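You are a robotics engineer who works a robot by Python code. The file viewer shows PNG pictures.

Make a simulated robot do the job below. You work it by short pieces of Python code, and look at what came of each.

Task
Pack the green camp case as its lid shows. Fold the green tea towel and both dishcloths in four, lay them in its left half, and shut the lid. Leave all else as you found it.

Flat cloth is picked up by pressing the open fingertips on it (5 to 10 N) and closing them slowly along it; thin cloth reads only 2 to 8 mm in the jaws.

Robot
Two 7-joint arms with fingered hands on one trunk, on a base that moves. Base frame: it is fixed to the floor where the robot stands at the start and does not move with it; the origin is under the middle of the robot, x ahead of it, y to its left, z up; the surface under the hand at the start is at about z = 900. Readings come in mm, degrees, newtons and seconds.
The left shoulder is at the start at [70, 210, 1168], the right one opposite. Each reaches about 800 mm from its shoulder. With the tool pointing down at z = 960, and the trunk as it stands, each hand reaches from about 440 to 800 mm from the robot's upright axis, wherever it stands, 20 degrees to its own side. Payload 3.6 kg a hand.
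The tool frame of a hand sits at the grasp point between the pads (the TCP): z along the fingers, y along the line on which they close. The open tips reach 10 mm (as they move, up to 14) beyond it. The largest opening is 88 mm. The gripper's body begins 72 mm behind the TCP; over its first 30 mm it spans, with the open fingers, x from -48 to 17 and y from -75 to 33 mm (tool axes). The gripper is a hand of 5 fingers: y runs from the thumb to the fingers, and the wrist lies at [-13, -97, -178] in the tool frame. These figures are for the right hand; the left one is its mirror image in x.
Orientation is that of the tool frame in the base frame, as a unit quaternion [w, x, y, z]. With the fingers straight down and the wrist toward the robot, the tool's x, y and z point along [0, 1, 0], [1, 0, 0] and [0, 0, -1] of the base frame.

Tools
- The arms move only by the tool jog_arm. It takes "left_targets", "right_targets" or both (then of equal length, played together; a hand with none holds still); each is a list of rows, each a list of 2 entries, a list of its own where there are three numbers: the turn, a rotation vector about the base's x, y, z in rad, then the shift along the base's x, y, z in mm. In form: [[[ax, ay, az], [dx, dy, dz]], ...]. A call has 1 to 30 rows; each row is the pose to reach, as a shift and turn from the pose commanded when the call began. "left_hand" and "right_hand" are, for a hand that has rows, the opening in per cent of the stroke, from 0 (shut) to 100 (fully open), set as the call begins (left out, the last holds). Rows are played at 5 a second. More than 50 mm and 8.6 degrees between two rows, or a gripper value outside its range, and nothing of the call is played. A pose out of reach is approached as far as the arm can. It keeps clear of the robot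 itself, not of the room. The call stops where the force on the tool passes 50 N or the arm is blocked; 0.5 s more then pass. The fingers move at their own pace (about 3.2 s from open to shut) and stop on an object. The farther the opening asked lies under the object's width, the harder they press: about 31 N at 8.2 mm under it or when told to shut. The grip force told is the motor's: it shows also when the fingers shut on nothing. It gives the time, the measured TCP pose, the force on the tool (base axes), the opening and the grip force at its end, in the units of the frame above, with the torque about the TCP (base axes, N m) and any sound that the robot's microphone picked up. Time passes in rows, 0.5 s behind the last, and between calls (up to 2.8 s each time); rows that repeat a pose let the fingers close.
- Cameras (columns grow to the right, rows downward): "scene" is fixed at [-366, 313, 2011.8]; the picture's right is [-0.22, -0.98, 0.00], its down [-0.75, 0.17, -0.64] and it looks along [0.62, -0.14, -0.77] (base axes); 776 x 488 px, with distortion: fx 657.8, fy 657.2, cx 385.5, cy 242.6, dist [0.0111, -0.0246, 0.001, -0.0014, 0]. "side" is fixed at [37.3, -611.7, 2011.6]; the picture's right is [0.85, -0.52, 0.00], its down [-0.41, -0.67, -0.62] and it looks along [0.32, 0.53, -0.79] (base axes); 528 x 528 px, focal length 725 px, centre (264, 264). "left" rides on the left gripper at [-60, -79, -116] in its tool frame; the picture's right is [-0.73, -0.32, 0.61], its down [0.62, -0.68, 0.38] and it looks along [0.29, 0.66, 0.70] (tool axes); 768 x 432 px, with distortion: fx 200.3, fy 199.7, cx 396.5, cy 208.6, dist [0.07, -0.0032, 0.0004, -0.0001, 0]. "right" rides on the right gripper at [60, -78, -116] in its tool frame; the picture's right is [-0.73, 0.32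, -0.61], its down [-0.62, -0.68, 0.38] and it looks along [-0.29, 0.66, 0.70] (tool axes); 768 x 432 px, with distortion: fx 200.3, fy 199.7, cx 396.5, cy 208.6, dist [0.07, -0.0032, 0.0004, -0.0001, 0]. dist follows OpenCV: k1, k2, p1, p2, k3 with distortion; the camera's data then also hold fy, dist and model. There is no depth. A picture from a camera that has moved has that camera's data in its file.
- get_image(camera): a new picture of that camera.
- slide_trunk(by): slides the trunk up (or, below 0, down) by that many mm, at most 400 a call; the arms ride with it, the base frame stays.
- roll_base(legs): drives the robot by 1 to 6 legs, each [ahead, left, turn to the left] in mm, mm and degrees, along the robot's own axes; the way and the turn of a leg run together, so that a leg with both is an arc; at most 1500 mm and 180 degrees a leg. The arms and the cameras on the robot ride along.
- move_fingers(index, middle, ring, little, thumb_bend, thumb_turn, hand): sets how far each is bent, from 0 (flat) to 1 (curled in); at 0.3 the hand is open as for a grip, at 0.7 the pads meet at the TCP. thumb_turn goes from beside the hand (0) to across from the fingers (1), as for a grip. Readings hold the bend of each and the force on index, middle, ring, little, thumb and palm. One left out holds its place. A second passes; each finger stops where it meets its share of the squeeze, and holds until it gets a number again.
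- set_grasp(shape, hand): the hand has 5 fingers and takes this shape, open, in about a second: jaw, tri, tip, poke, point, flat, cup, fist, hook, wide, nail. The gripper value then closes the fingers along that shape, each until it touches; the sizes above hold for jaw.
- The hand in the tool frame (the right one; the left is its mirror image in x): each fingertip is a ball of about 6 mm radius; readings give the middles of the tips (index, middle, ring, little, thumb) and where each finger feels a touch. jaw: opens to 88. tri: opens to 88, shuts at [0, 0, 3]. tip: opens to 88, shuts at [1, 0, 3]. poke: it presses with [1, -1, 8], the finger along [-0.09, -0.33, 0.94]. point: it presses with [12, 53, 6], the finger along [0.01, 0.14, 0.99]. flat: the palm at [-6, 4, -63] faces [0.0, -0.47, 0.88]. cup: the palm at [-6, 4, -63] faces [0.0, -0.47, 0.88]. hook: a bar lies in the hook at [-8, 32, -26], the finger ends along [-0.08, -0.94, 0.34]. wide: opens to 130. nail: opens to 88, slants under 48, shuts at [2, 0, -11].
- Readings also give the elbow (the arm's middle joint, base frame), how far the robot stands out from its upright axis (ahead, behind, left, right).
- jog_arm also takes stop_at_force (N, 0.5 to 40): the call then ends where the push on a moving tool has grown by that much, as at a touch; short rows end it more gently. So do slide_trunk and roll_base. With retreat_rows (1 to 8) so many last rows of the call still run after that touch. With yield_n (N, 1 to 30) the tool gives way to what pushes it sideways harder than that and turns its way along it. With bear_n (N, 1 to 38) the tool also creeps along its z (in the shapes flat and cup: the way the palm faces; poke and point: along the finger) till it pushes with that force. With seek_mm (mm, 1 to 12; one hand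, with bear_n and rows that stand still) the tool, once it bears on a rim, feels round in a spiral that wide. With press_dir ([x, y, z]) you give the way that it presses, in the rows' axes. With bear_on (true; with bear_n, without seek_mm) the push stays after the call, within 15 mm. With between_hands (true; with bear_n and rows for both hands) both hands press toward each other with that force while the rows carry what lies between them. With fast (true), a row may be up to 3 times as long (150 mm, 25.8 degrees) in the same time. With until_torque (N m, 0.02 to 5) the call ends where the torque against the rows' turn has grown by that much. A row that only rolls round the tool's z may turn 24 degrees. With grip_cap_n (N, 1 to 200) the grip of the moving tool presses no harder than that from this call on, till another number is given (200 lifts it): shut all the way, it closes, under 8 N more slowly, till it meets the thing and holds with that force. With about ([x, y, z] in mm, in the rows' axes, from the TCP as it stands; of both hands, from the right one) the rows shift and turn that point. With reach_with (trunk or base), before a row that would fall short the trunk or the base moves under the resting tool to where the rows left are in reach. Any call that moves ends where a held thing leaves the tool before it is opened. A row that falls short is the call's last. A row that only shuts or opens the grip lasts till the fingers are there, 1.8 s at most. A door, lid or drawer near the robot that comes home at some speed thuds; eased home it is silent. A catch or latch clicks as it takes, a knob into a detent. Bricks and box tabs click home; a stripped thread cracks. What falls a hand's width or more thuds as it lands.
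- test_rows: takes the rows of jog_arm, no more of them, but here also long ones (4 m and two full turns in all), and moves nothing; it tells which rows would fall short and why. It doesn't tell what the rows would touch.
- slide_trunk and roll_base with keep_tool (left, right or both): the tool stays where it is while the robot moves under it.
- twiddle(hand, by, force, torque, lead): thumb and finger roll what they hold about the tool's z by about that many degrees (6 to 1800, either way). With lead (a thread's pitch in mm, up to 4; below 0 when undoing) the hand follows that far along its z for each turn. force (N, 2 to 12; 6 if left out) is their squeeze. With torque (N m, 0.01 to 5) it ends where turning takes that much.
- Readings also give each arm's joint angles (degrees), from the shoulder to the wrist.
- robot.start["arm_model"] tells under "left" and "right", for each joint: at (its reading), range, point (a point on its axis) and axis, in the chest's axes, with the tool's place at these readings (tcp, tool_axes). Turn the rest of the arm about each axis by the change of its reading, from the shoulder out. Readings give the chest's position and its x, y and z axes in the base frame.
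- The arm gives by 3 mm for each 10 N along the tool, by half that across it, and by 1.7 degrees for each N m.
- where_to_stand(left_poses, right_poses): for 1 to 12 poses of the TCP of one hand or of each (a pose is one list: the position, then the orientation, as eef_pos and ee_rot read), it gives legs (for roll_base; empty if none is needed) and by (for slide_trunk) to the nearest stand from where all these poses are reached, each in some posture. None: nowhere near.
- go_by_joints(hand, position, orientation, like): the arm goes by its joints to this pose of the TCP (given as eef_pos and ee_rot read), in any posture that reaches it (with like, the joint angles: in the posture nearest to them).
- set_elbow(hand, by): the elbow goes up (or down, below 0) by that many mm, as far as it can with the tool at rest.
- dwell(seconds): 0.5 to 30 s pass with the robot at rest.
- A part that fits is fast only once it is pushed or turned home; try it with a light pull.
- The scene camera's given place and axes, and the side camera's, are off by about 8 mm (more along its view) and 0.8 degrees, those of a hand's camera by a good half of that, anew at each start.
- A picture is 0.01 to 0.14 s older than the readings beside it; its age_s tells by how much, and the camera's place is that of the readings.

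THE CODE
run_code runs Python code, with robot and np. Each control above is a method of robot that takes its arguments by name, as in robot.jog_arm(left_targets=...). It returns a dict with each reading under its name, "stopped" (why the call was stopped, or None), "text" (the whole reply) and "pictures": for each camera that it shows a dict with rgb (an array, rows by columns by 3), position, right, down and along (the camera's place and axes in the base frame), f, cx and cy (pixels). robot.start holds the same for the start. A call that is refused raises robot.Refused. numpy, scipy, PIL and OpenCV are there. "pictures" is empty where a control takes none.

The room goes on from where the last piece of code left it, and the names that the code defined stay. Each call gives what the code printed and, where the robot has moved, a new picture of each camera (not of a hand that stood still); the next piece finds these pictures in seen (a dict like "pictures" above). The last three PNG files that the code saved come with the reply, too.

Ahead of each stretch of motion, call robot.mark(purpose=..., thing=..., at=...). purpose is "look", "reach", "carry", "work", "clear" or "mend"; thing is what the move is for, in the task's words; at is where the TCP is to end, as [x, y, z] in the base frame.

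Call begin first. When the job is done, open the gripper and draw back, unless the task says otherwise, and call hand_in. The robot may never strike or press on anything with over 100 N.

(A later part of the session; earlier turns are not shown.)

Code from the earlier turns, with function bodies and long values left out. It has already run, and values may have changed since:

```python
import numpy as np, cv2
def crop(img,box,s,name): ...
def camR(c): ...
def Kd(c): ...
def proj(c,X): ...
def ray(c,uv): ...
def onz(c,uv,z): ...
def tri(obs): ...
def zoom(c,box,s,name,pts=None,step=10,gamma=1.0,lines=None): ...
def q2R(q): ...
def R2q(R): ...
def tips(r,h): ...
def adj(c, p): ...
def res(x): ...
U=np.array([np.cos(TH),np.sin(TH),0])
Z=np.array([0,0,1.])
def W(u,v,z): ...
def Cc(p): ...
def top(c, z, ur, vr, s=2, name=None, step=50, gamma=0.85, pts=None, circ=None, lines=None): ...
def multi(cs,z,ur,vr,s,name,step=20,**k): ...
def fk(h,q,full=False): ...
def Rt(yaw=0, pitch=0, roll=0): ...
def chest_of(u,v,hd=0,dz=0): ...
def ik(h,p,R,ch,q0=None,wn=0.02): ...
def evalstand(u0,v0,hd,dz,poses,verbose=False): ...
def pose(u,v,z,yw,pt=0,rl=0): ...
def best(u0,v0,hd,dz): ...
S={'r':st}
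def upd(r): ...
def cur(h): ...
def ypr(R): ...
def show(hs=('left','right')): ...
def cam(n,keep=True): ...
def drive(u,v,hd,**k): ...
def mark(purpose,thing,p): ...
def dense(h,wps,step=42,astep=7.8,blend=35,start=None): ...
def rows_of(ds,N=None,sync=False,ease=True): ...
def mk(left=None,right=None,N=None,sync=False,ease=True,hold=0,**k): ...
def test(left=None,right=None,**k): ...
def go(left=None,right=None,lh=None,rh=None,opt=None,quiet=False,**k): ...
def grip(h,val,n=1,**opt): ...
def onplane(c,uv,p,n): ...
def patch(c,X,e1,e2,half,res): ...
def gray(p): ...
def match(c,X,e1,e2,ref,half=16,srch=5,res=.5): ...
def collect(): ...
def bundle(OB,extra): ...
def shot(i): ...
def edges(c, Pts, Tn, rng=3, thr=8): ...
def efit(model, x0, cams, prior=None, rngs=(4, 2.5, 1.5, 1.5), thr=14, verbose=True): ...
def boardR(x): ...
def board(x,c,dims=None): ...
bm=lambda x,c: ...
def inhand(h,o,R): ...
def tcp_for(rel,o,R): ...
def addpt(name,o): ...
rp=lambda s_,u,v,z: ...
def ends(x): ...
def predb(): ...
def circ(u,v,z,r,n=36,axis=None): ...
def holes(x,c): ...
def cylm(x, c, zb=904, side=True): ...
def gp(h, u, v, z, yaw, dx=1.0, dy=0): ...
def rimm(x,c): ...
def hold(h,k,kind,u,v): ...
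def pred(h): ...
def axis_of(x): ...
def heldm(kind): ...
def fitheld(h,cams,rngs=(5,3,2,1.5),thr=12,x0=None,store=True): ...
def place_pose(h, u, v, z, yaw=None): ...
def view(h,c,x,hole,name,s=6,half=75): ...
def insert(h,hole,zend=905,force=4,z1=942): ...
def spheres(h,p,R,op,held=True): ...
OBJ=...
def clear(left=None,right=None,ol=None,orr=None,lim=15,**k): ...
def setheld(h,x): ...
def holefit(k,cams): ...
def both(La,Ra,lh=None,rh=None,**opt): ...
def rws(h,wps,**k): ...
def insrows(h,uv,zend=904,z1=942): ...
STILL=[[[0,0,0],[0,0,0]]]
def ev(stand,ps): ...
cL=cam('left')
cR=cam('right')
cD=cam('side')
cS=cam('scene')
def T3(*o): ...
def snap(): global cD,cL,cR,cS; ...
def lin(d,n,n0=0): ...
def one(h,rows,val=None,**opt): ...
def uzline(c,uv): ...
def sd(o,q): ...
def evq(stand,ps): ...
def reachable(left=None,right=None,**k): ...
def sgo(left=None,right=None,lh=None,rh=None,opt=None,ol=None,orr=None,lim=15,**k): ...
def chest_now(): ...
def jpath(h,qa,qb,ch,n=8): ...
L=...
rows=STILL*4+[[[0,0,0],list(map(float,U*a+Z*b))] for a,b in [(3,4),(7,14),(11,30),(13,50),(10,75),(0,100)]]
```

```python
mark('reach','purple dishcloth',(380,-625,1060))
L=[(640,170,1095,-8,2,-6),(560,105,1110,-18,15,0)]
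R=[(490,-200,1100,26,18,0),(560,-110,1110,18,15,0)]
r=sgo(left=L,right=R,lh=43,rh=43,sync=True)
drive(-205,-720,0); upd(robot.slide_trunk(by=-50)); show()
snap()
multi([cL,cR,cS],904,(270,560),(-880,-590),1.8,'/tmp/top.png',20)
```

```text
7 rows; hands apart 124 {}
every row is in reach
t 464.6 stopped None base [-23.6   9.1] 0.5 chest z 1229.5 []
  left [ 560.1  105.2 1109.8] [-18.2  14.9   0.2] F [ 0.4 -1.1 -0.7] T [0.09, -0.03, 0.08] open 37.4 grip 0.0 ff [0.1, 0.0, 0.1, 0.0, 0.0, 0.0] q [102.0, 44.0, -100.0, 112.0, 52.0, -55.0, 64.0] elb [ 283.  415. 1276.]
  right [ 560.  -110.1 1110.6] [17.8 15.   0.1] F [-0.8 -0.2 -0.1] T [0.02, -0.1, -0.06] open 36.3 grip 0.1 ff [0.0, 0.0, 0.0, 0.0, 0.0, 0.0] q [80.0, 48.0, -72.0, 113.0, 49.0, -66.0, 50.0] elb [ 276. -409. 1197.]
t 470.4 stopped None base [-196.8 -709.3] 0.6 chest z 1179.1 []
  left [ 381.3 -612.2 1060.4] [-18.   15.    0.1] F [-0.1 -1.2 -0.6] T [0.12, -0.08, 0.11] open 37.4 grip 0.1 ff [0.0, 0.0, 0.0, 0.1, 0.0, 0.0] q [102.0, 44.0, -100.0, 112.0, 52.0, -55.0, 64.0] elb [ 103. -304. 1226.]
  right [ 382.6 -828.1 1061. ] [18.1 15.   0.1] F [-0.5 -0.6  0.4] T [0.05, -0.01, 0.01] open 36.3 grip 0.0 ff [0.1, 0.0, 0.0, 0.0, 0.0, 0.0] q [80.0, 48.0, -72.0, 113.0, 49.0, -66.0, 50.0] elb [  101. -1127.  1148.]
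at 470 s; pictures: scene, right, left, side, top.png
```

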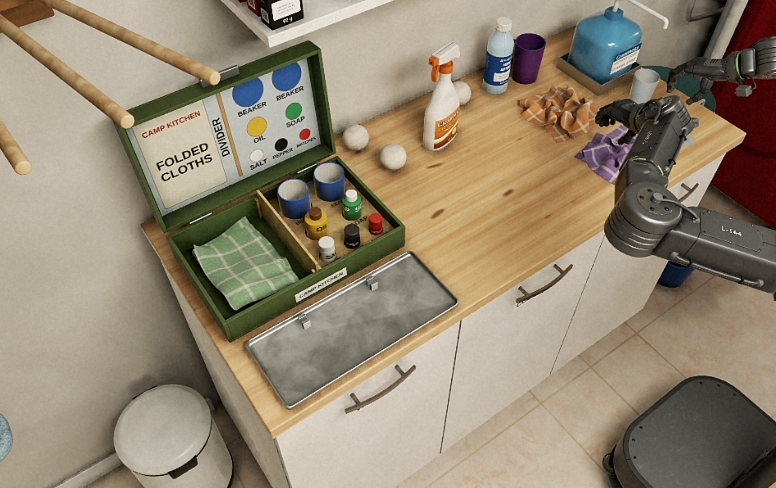

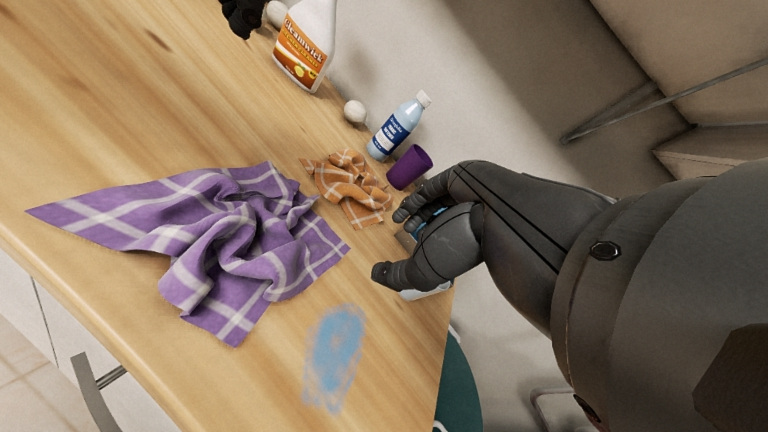

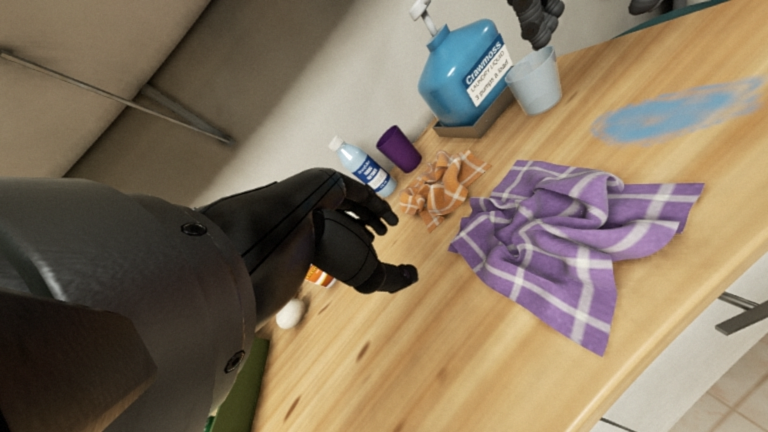

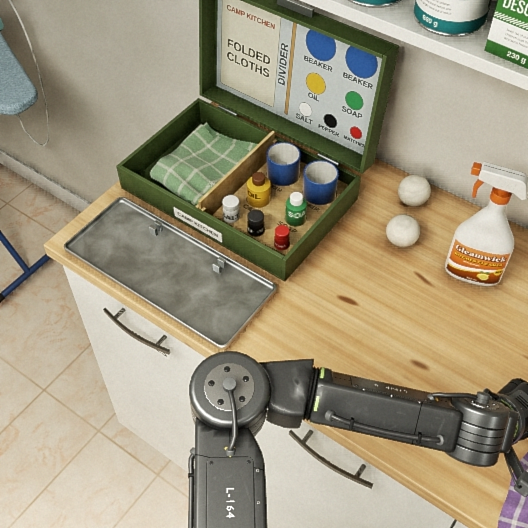

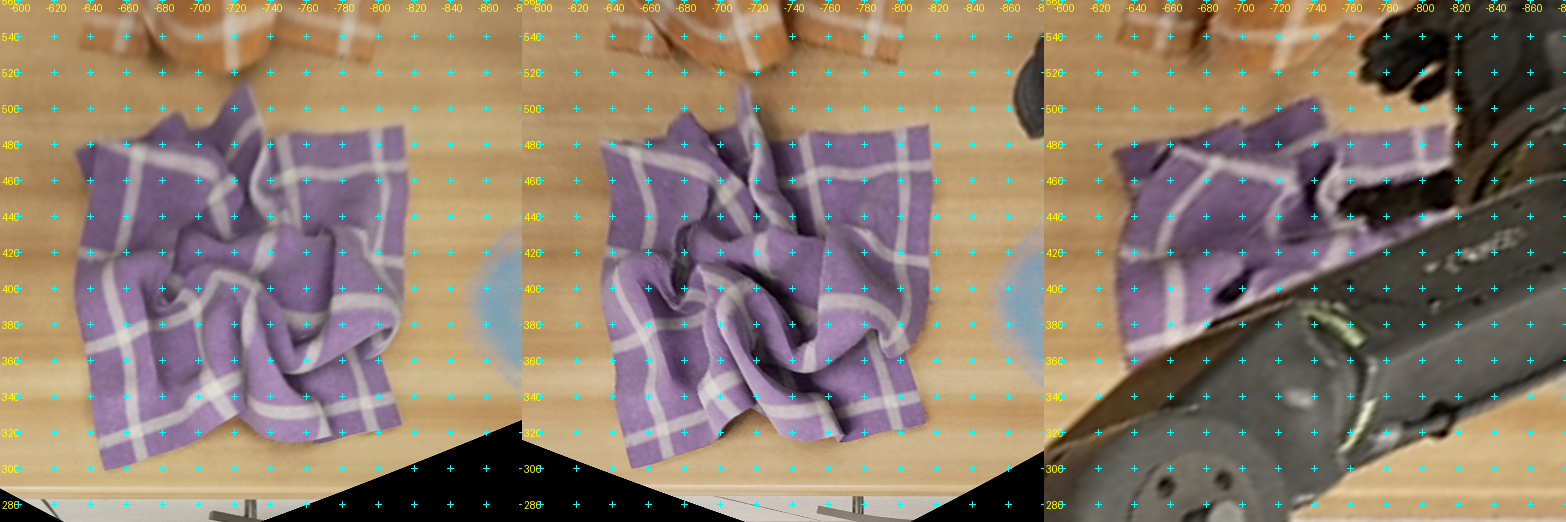

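```python
zoom(cL,(440,150,720,365),5,'/tmp/a.png',step=20,gamma=0.85)
zoom(cR,(130,145,370,360),5,'/tmp/b.png',step=20,gamma=0.85)
```

```text
at 470 s; pictures: a.png, b.png
```

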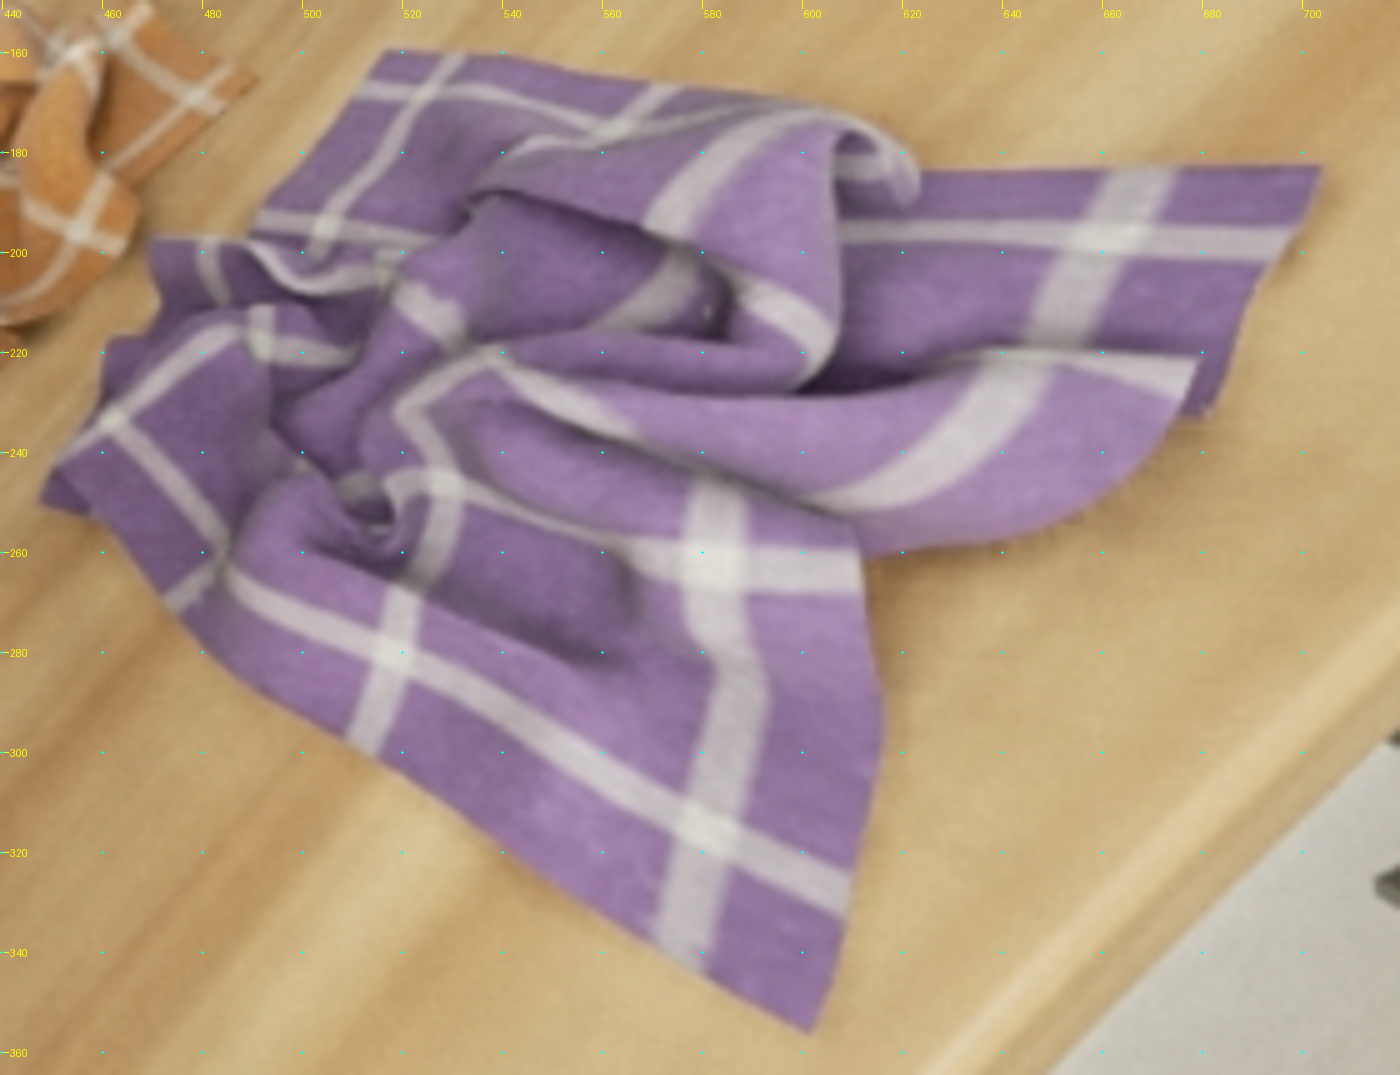

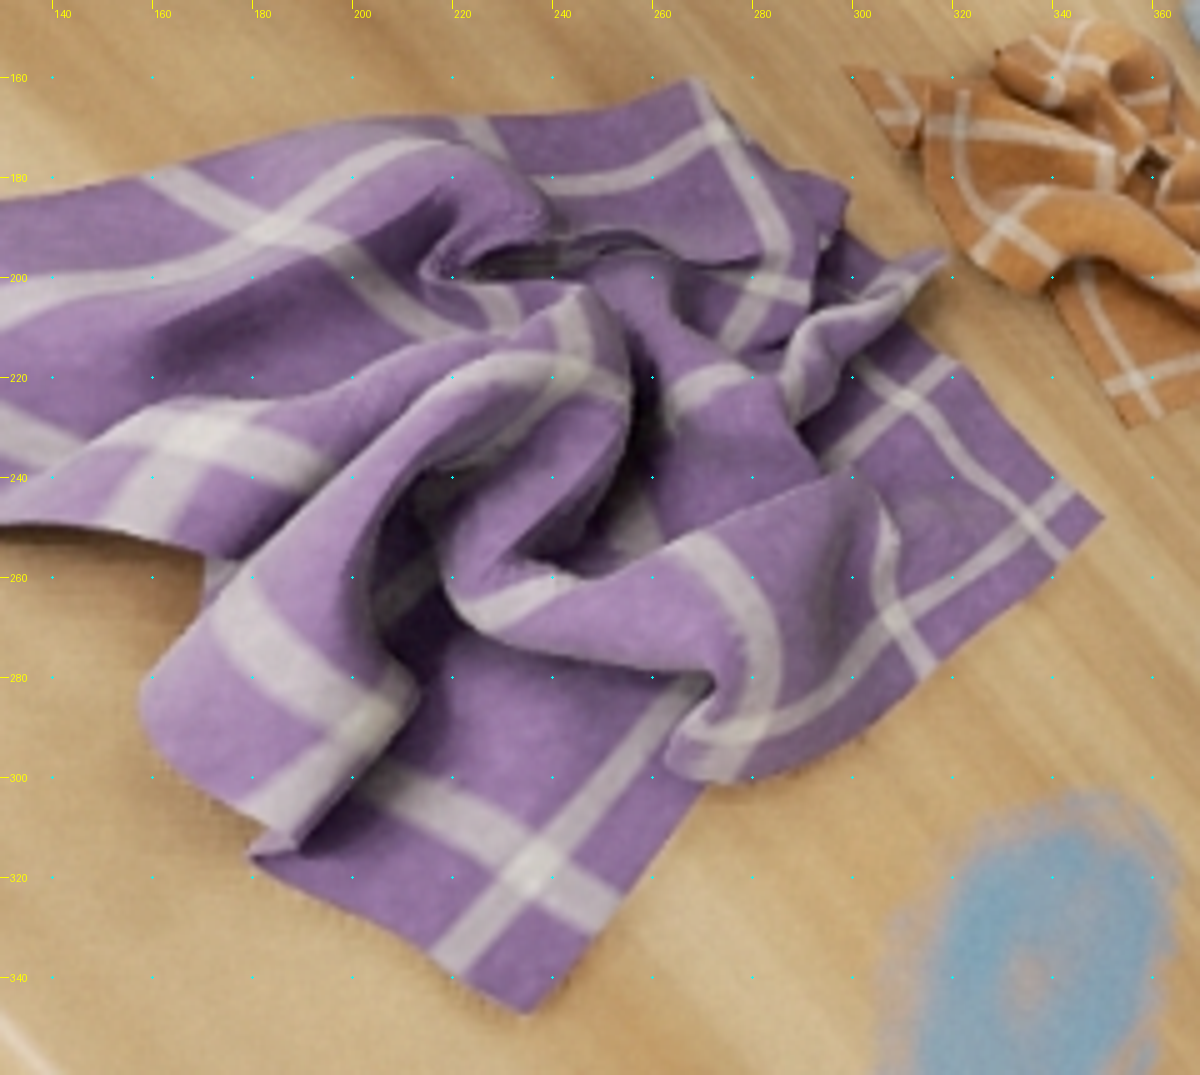

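```python
for n,a,b in [('FL ridge crossing',(463,233),(272.5,171)),('FL ridge at edge',(451.5,242.5),(267.5,160.5)),('FL 2nd line at edge',(474,271),(224,168)),('FL ridge l2',(492,218.5),(283,201)),
  ('FR corner',(516.5,159.5),(350.5,248)),('FR crossing',(525,167.5),(335,248)),('FR 2nd crossing',(562,176),(308,268)),('FR l2',(505,195),(311,224.5)),
  ('NR corner',(704,182.5),(235,347.5)),('NR crossing',(661,197),(236,319)),('NL corner',(601.5,356),(25,211))]:
    print(n,end=' '); T3((cL,a),(cR,b))
print(np.round(Cc(onz(cL,[(447.5,250),(457,252)],903))))
```

```text
FL ridge crossing [ 455.3 -665.6  925.4] [0.0, 0.0]
FL ridge at edge [ 465.3 -644.7  919.9] [0.1, 0.2]
FL 2nd line at edge [ 423.5 -633.8  899.2] [0.7, 0.8]
FL ridge l2 [ 444.1 -706.7  914.3] [0.5, 0.5]
FR corner [ 493.9 -815.8  900.8] [0.0, 0.0]
FR crossing [ 465.8 -800.2  906.4] [0.0, 0.0]
FR 2nd crossing [ 417.1 -798.8  902.8] [0.0, 0.0]
FR l2 [ 462.7 -750.8  903.3] [0.2, 0.2]
NR corner [ 325.1 -814.   902.6] [0.6, 0.5]
NR crossing [ 337.5 -795.   900.9] [0.2, 0.1]
NL corner [ 300.4 -648.4  899.3] [1.1, 1.6]
[[ 477. -632.  903.]
 [ 460. -639.  903.]]
at 470 s; pictures: none, as the robot has not moved
```

```python
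OBJ['cup']=('cyl',(535,-930),42,1005); OBJ['disp']=('box',(608,800),(-1050,-853),1200); OBJ['soft']=('cyl',(790,-655),35,1100); OBJ['mug']=('cyl',(780,-750),45,1010)
mark('reach','purple dishcloth',(471,-801,911))
L=[(450,-645,985,-20,4,0),(460,-652,945,-20,0.6,0)]
R=[(462,-805,985,15,4,0),(471,-801,945,15,0.6,0)]
r=sgo(left=L,right=R,lh=45,rh=43,sync=True)
snap()
for h in ('left','right'): print(h,np.round(Cc(tips(S['r'],h)),1).tolist())
multi([cL],912,(400,530),(-720,-590),4,'/tmp/a.png',20)
multi([cR],904,(400,530),(-860,-730),4,'/tmp/b.png',20)
```

```text
6 rows; hands apart 39 {}
every row is in reach
t 472.1 stopped None base [-196.8 -709.3] 0.6 chest z 1179.0 []
  left [ 460.2 -651.5  944. ] [-20.2   0.6  -0.1] F [-0.4 -0.2  0.6] T [0.05, -0.02, 0.02] open 39.4 grip 0.1 ff [0.0, 0.1, 0.0, 0.0, 0.0, 0.1] q [92.0, 23.0, -104.0, 74.0, 70.0, -47.0, 42.0] elb [ 163. -405. 1181.]
  right [ 471.1 -800.7  944.9] [14.9  0.5  0.1] F [-0.5 -0.3  0.1] T [0.03, -0.04, 0.0] open 36.3 grip 0.1 ff [0.1, 0.0, 0.1, 0.0, 0.1, 0.1] q [76.0, 27.0, -78.0, 75.0, 55.0, -61.0, 37.0] elb [  155. -1032.  1118.]
left [[482.6, -665.3, 941.3], [487.4, -650.4, 940.7], [492.9, -638.9, 944.5], [497.4, -627.3, 955.3], [435.4, -642.3, 942.1]]
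right [[493.3, -789.5, 941.5], [497.2, -802.8, 941.9], [501.1, -815.9, 944.2], [506.1, -829.5, 955.4], [446.9, -806.7, 942.2]]
at 472 s; pictures: scene, right, left, side, a.png, b.png
```

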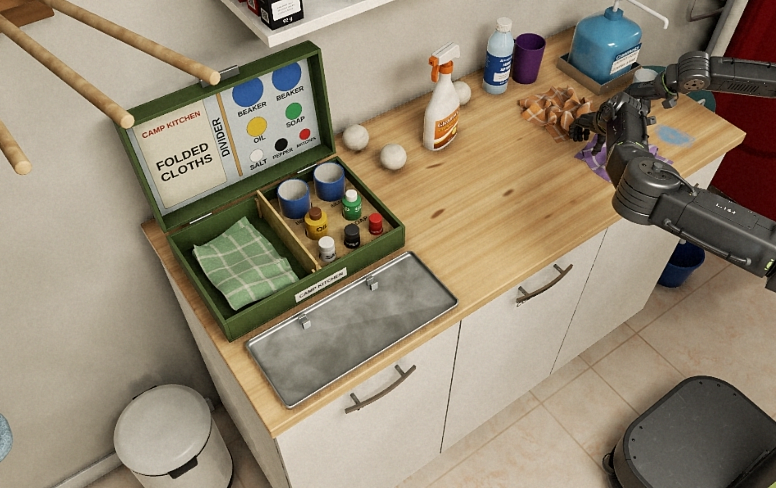

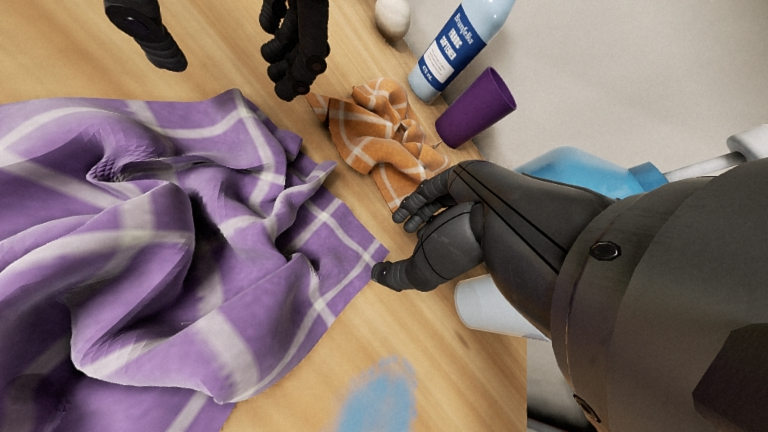

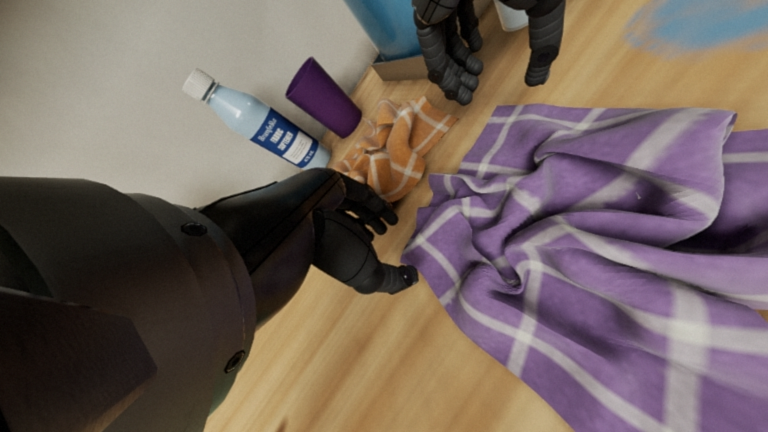

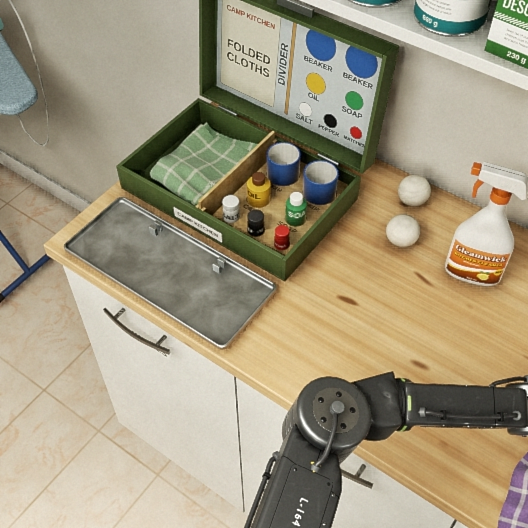

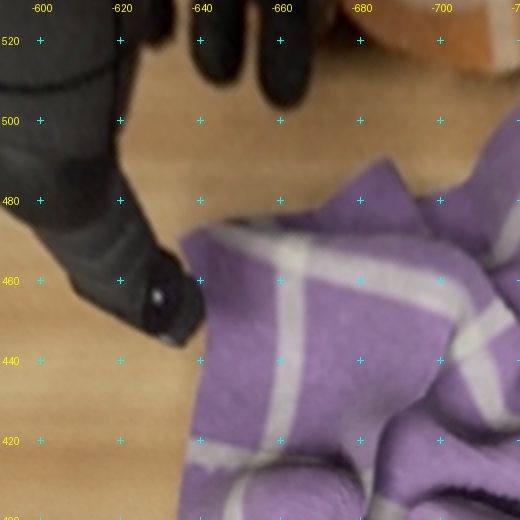

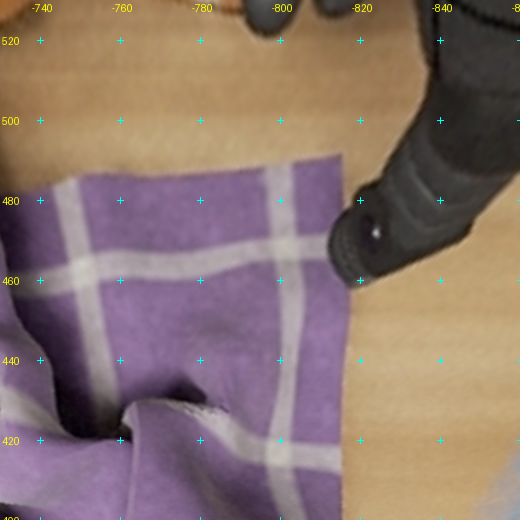

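```python
r=go(left=[(462,-659,916,-20,0.4,0)],right=[(469,-800,916,15,0.4,0)],step=14)
mark('work','purple dishcloth',(469,-800,911))
r=both(STILL*6,STILL*6,bear_n=9)
r=both(STILL*8,STILL*8,lh=0,rh=0,bear_n=9,grip_cap_n=7)
r=both(lin((-8,6,40),3),lin((-8,-4,40),3),lh=0,rh=0,grip_cap_n=18)
snap()
```

```text
t 473.3 stopped None base [-196.8 -709.3] 0.6 chest z 1179.0 []
  left [ 462.1 -659.7  916.9] [-19.7   0.5  -0.2] F [-0.4 -0.1  0.6] T [0.04, 0.01, 0.03] open 39.4 grip 0.2 ff [0.0, 0.0, 0.0, 0.0, 0.0, 0.0] q [89.0, 20.0, -104.0, 72.0, 68.0, -45.0, 44.0] elb [ 166. -416. 1165.]
  right [ 468.9 -800.4  915.9] [14.9  0.5  0.1] F [-0.  -0.5  0.8] T [0.04, 0.05, 0.04] open 36.3 grip 0.0 ff [0.1, 0.1, 0.1, 0.0, 0.0, 0.0] q [74.0, 27.0, -78.0, 74.0, 53.0, -58.0, 38.0] elb [  153. -1030.  1104.]
t 474.7 stopped None base [-196.8 -709.3] 0.6 chest z 1179.1 []
  left [ 461.  -659.6  911.1] [-19.7   0.3  -0.2] F [ 0.7 -0.7 10. ] T [0.16, 0.21, 0.06] open 38.6 grip 0.0 ff [0.0, 0.1, 0.0, 0.0, 0.1, 0.1] q [88.0, 20.0, -104.0, 70.0, 68.0, -45.0, 43.0] elb [ 166. -418. 1161.]
  right [ 468.5 -799.4  910.5] [14.9  0.3  0.2] F [0.6 0.2 8.3] T [-0.05, 0.21, -0.01] open 37.4 grip 0.0 ff [0.0, 0.1, 0.0, 0.0, 0.1, 0.0] q [73.0, 26.0, -78.0, 73.0, 53.0, -58.0, 37.0] elb [  153. -1027.  1101.]
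t 478.5 stopped None base [-196.8 -709.3] 0.6 chest z 1179.1 []
  left [ 461.1 -659.1  911.3] [-19.7   0.4  -0.1] F [-2.   0.1  8.6] T [0.17, 0.12, 0.04] open 0.0 grip 6.8 ff [0.1, 0.0, 0.0, 0.0, 0.0, 0.0] q [88.0, 20.0, -104.0, 70.0, 68.0, -45.0, 43.0] elb [ 166. -418. 1160.]
  right [ 468.6 -799.5  910.4] [14.9  0.6  0. ] F [-0.4 -0.7  9.2] T [-0.05, 0.13, 0.01] open 0.0 grip 7.0 ff [0.0, 1.7, 0.0, 0.0, 0.1, 0.0] q [73.0, 26.0, -78.0, 73.0, 52.0, -58.0, 37.0] elb [  152. -1026.  1100.]
t 479.8 stopped None base [-196.8 -709.3] 0.6 chest z 1179.0 []
  left [ 454.4 -653.4  946.9] [-19.7   0.5  -0.2] F [ 0.  -0.2  0.1] T [0.03, -0.01, 0.0] open 0.0 grip 18.3 ff [0.0, 0.0, 0.0, 0.0, 0.1, 0.0] q [91.0, 24.0, -102.0, 76.0, 68.0, -49.0, 44.0] elb [ 161. -401. 1179.]
  right [ 461.5 -803.8  945.5] [14.9  0.5  0.1] F [ 0.4 -0.2  0.4] T [0.01, 0.08, -0.01] open 0.0 grip 18.0 ff [0.0, 0.0, 0.0, 0.1, 0.0, 0.0] q [75.0, 29.0, -77.0, 78.0, 54.0, -62.0, 38.0] elb [  151. -1040.  1114.]
at 480 s; pictures: scene, right, left, side
```

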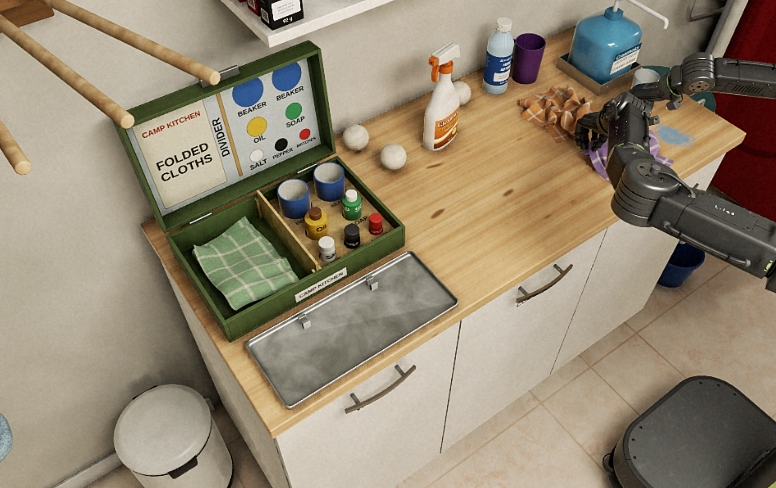

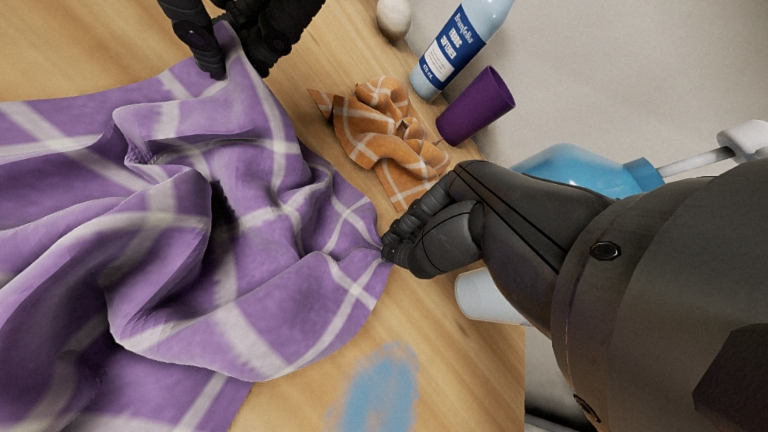

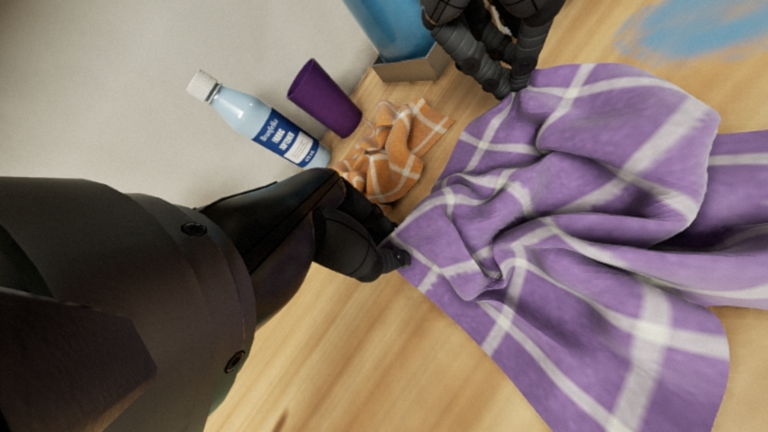

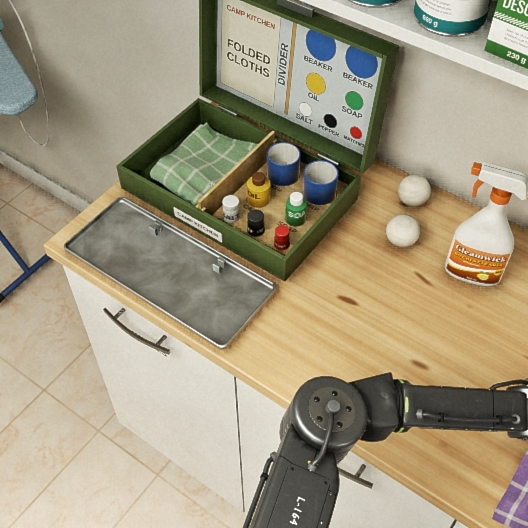

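```python
mark('work','purple dishcloth',(380,-785,1185))
L=[(420,-610,1060,-16,12,0),(380,-590,1185,-12,24,0)]
R=[(420,-795,1060,13,12,0),(380,-785,1185,12,24,0)]
r=sgo(left=L,right=R,sync=True,step=26)
snap()
```

```text
12 rows; hands apart 40 {}
every row is in reach
t 483.4 stopped None base [-196.8 -709.3] 0.6 chest z 1179.2 []
  left [ 379.9 -591.  1184.4] [-11.9  23.7   0.1] F [-0.2 -1.7 -1.1] T [0.13, -0.11, 0.15] open 0.0 grip 17.9 ff [0.0, 0.0, 0.0, 0.1, 0.0, 0.0] q [114.0, 47.0, -94.0, 113.0, 57.0, -63.0, 65.0] elb [  79. -293. 1269.]
  right [ 380.3 -785.3 1184.8] [12.3 23.7 -0.3] F [-0.9 -0.1 -0.1] T [0.03, -0.08, -0.07] open 0.0 grip 17.8 ff [0.0, 0.0, 0.1, 0.0, 0.1, 0.1] q [106.0, 41.0, -84.0, 112.0, 53.0, -72.0, 66.0] elb [  116. -1097.  1250.]
at 484 s; pictures: scene, right, left, side
```

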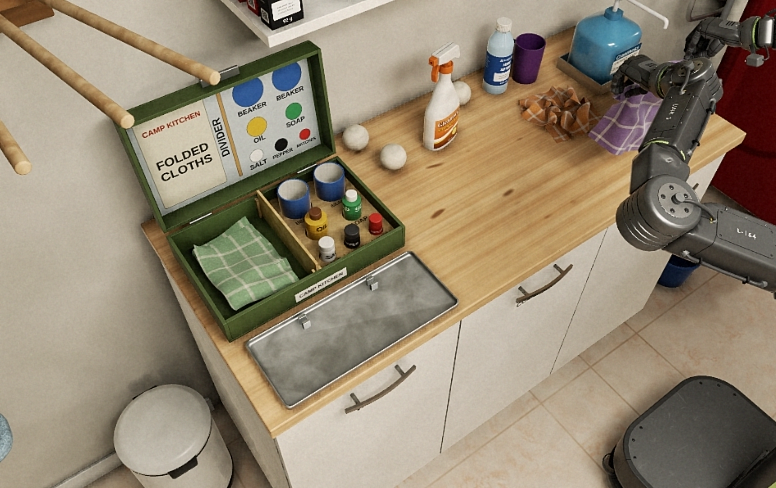

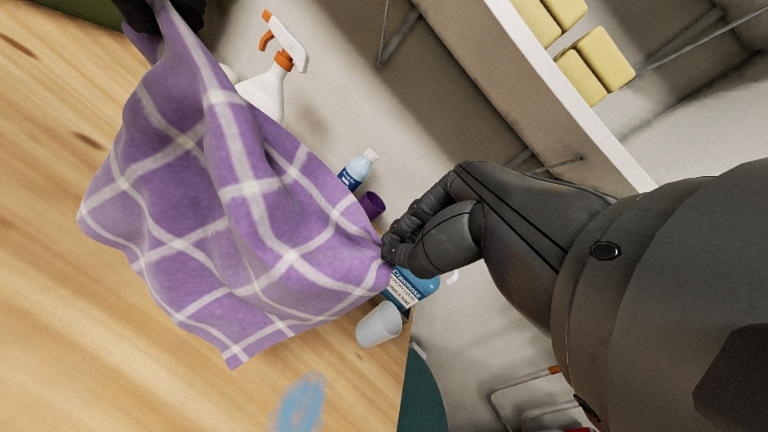

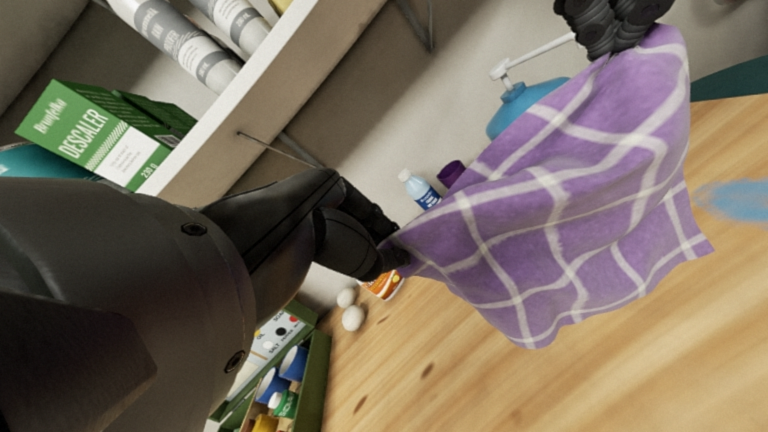

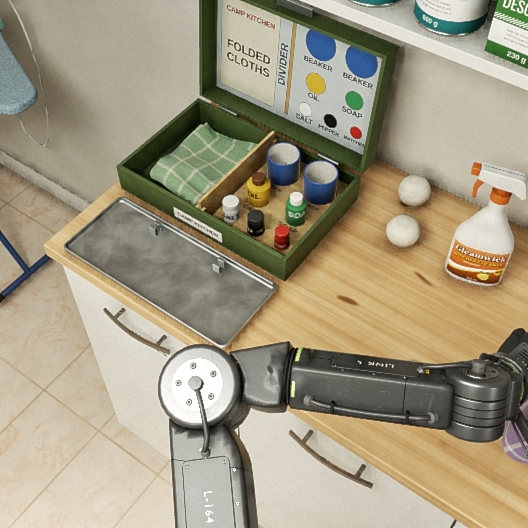

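```python
zoom(cL,(370,10,730,360),3,'/tmp/a.png',step=20)
zoom(cR,(70,0,410,380),3,'/tmp/b.png',step=20)
```

```text
at 484 s; pictures: a.png, b.png
```

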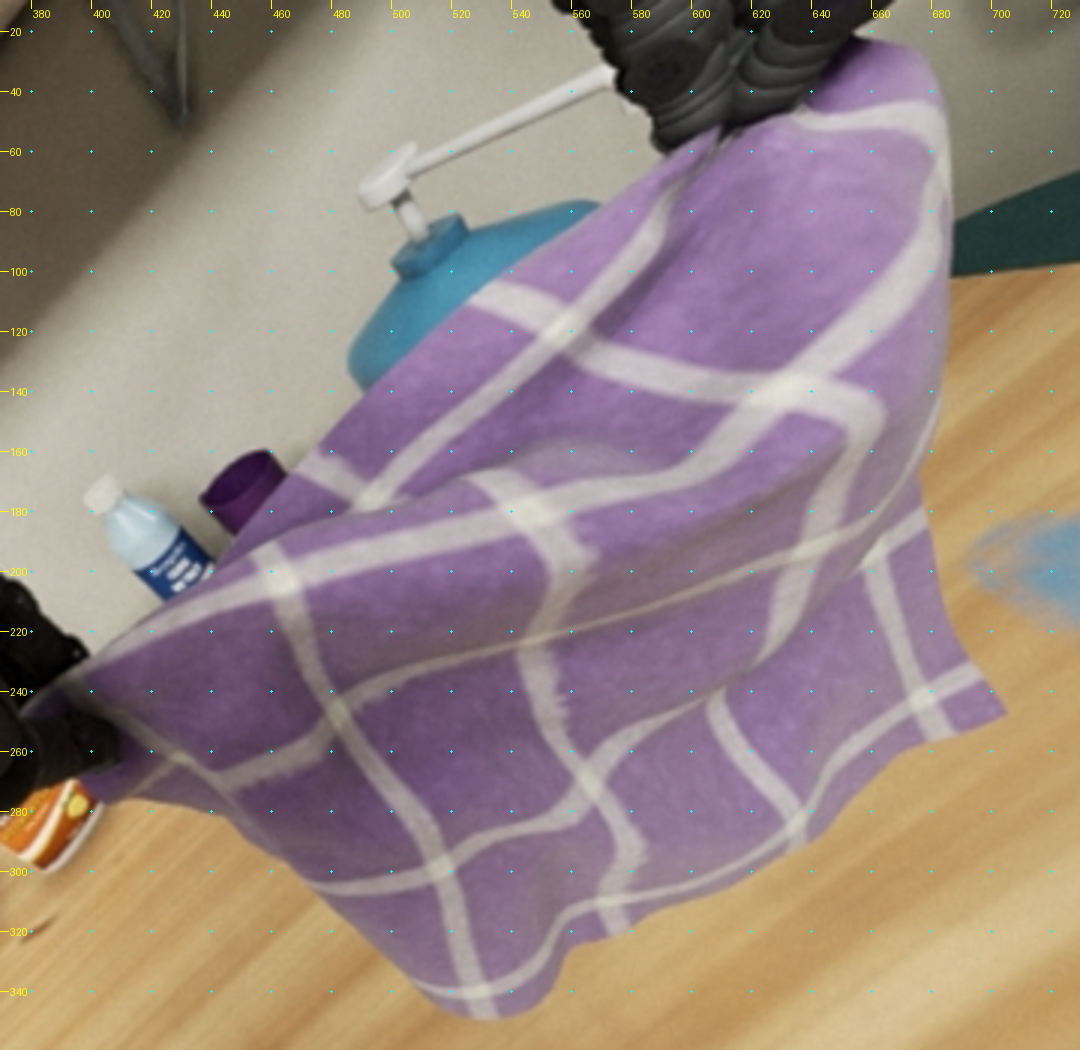

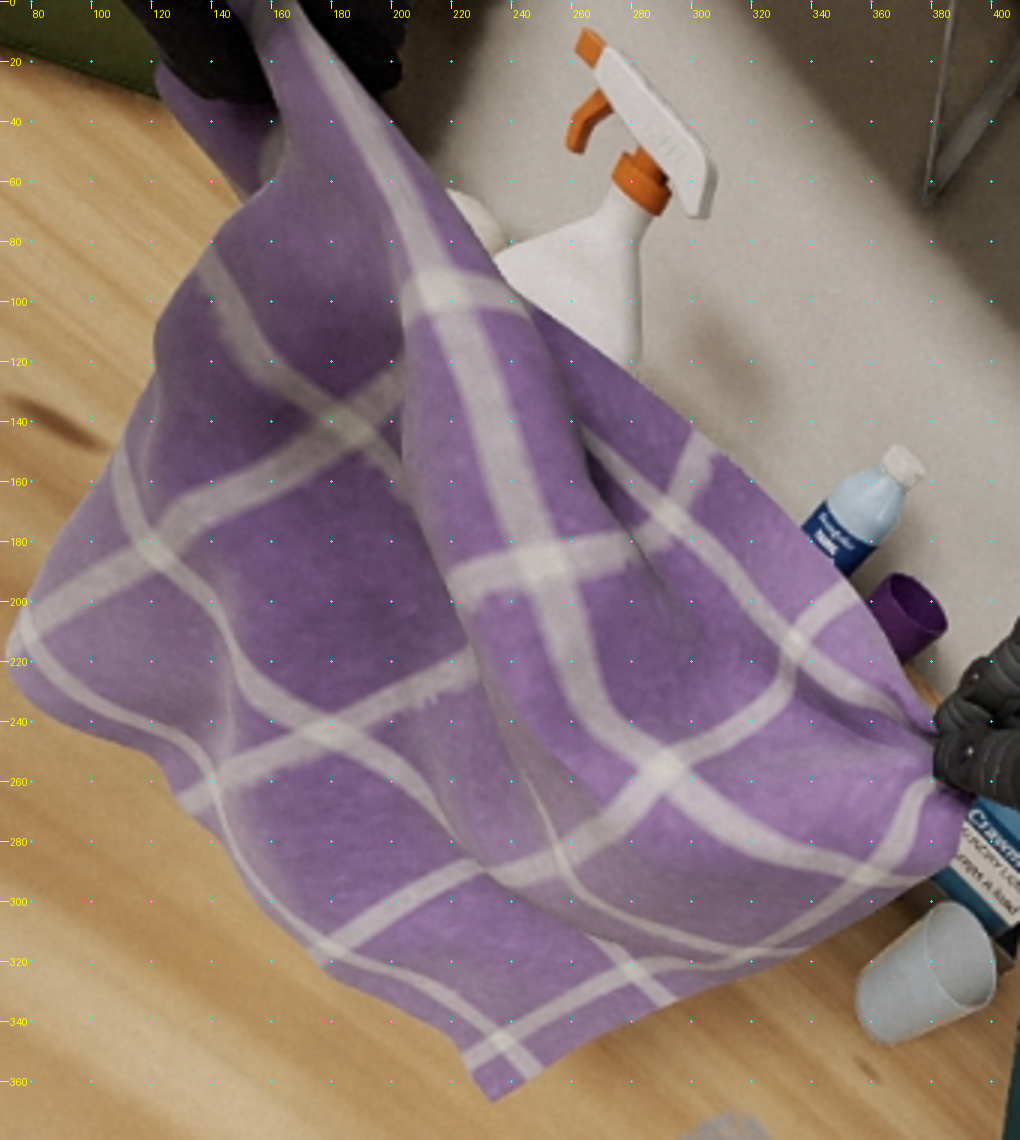

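```python
for n,a,b in [('h2l2',(463,203),(215,97)),('h2l3',(547,180),(249,187)),('h2l4',(630,140),(291,255)),('h1l3',(492,176),(292,171)),('h1l4',(557,120),(335,215)),
  ('h3l2',(482,246),(187,142)),('h4l2',(516,299),(121,183)),('h5l2',(529,339),(78,208)),('h4l3',(566,270),(178,244)),('h5l3',(572,310),(141,260)),('h5l4',(635,283),(180,316)),('h5l5',(677,243),(237,346)),('BR',(705,247),(234,367)),('h4l5',(662,194),(281,322))]:
    print(n,end=' '); T3((cL,a),(cR,b))
```

```text
h2l2 [ 359.1 -648.3 1180.8] [0.7, 0.9]
h2l3 [ 349.2 -694.1 1157.4] [0.1, 0.1]
h2l4 [ 345.  -740.2 1143.4] [0.3, 0.2]
h1l3 [ 395.7 -687.8 1155.2] [1.0, 1.0]
h1l4 [ 378.9 -738.9 1164.4] [0.0, 0.0]
h3l2 [ 366.5 -637.8 1134.6] [0.7, 0.8]
h4l2 [ 353.5 -626.2 1083.3] [0.5, 0.7]
h5l2 [ 352.6 -608.3 1035.3] [0.4, 0.6]
h4l3 [ 357.4 -672.8 1063.7] [2.0, 2.2]
h5l3 [ 359.  -654.6 1015.3] [0.8, 0.9]
h5l4 [ 353.  -709.  1001.5] [3.0, 3.0]
h5l5 [ 363.5 -762.5  991.8] [1.5, 1.2]
BR [ 358.5 -775.4  974.5] [1.6, 1.2]
h4l5 [ 370.1 -773.8 1045.8] [0.4, 0.3]
at 484 s; pictures: none, as the robot has not moved
```

```python
mark('work','purple dishcloth',(462,-781,1125))
L=[(462,-578,1075,-8,24,0)]
R=[(462,-781,1127,6,24,0)]
r=sgo(left=L,right=R,step=22,hold=1)
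snap()
zoom(cL,(370,0,768,400),3,'/tmp/a.png',step=20)
zoom(cR,(40,0,440,432),3,'/tmp/b.png',step=20)
```

```text
9 rows; hands apart 79 {}
every row is in reach
t 486.1 stopped None base [-196.8 -709.3] 0.6 chest z 1179.7 []
  left [ 461.6 -578.  1074.8] [-8.3 24.2 -0.1] F [-0.7 -2.5 -0.5] T [0.08, -0.14, 0.16] open 0.0 grip 17.6 ff [0.0, 0.0, 0.0, 0.0, 0.0, 0.1] q [99.0, 41.0, -99.0, 99.0, 40.0, -52.0, 70.0] elb [ 114. -316. 1215.]
  right [ 461.7 -780.3 1126.3] [ 5.8 24.2 -0.1] F [-1.2  1.1 -0.1] T [0.02, -0.06, -0.02] open 0.0 grip 18.5 ff [0.0, 0.1, 0.0, 0.0, 0.0, 0.0] q [99.0, 33.0, -89.0, 96.0, 42.0, -66.0, 69.0] elb [  146. -1059.  1222.]
at 487 s; pictures: scene, right, left, side, a.png, b.png
```

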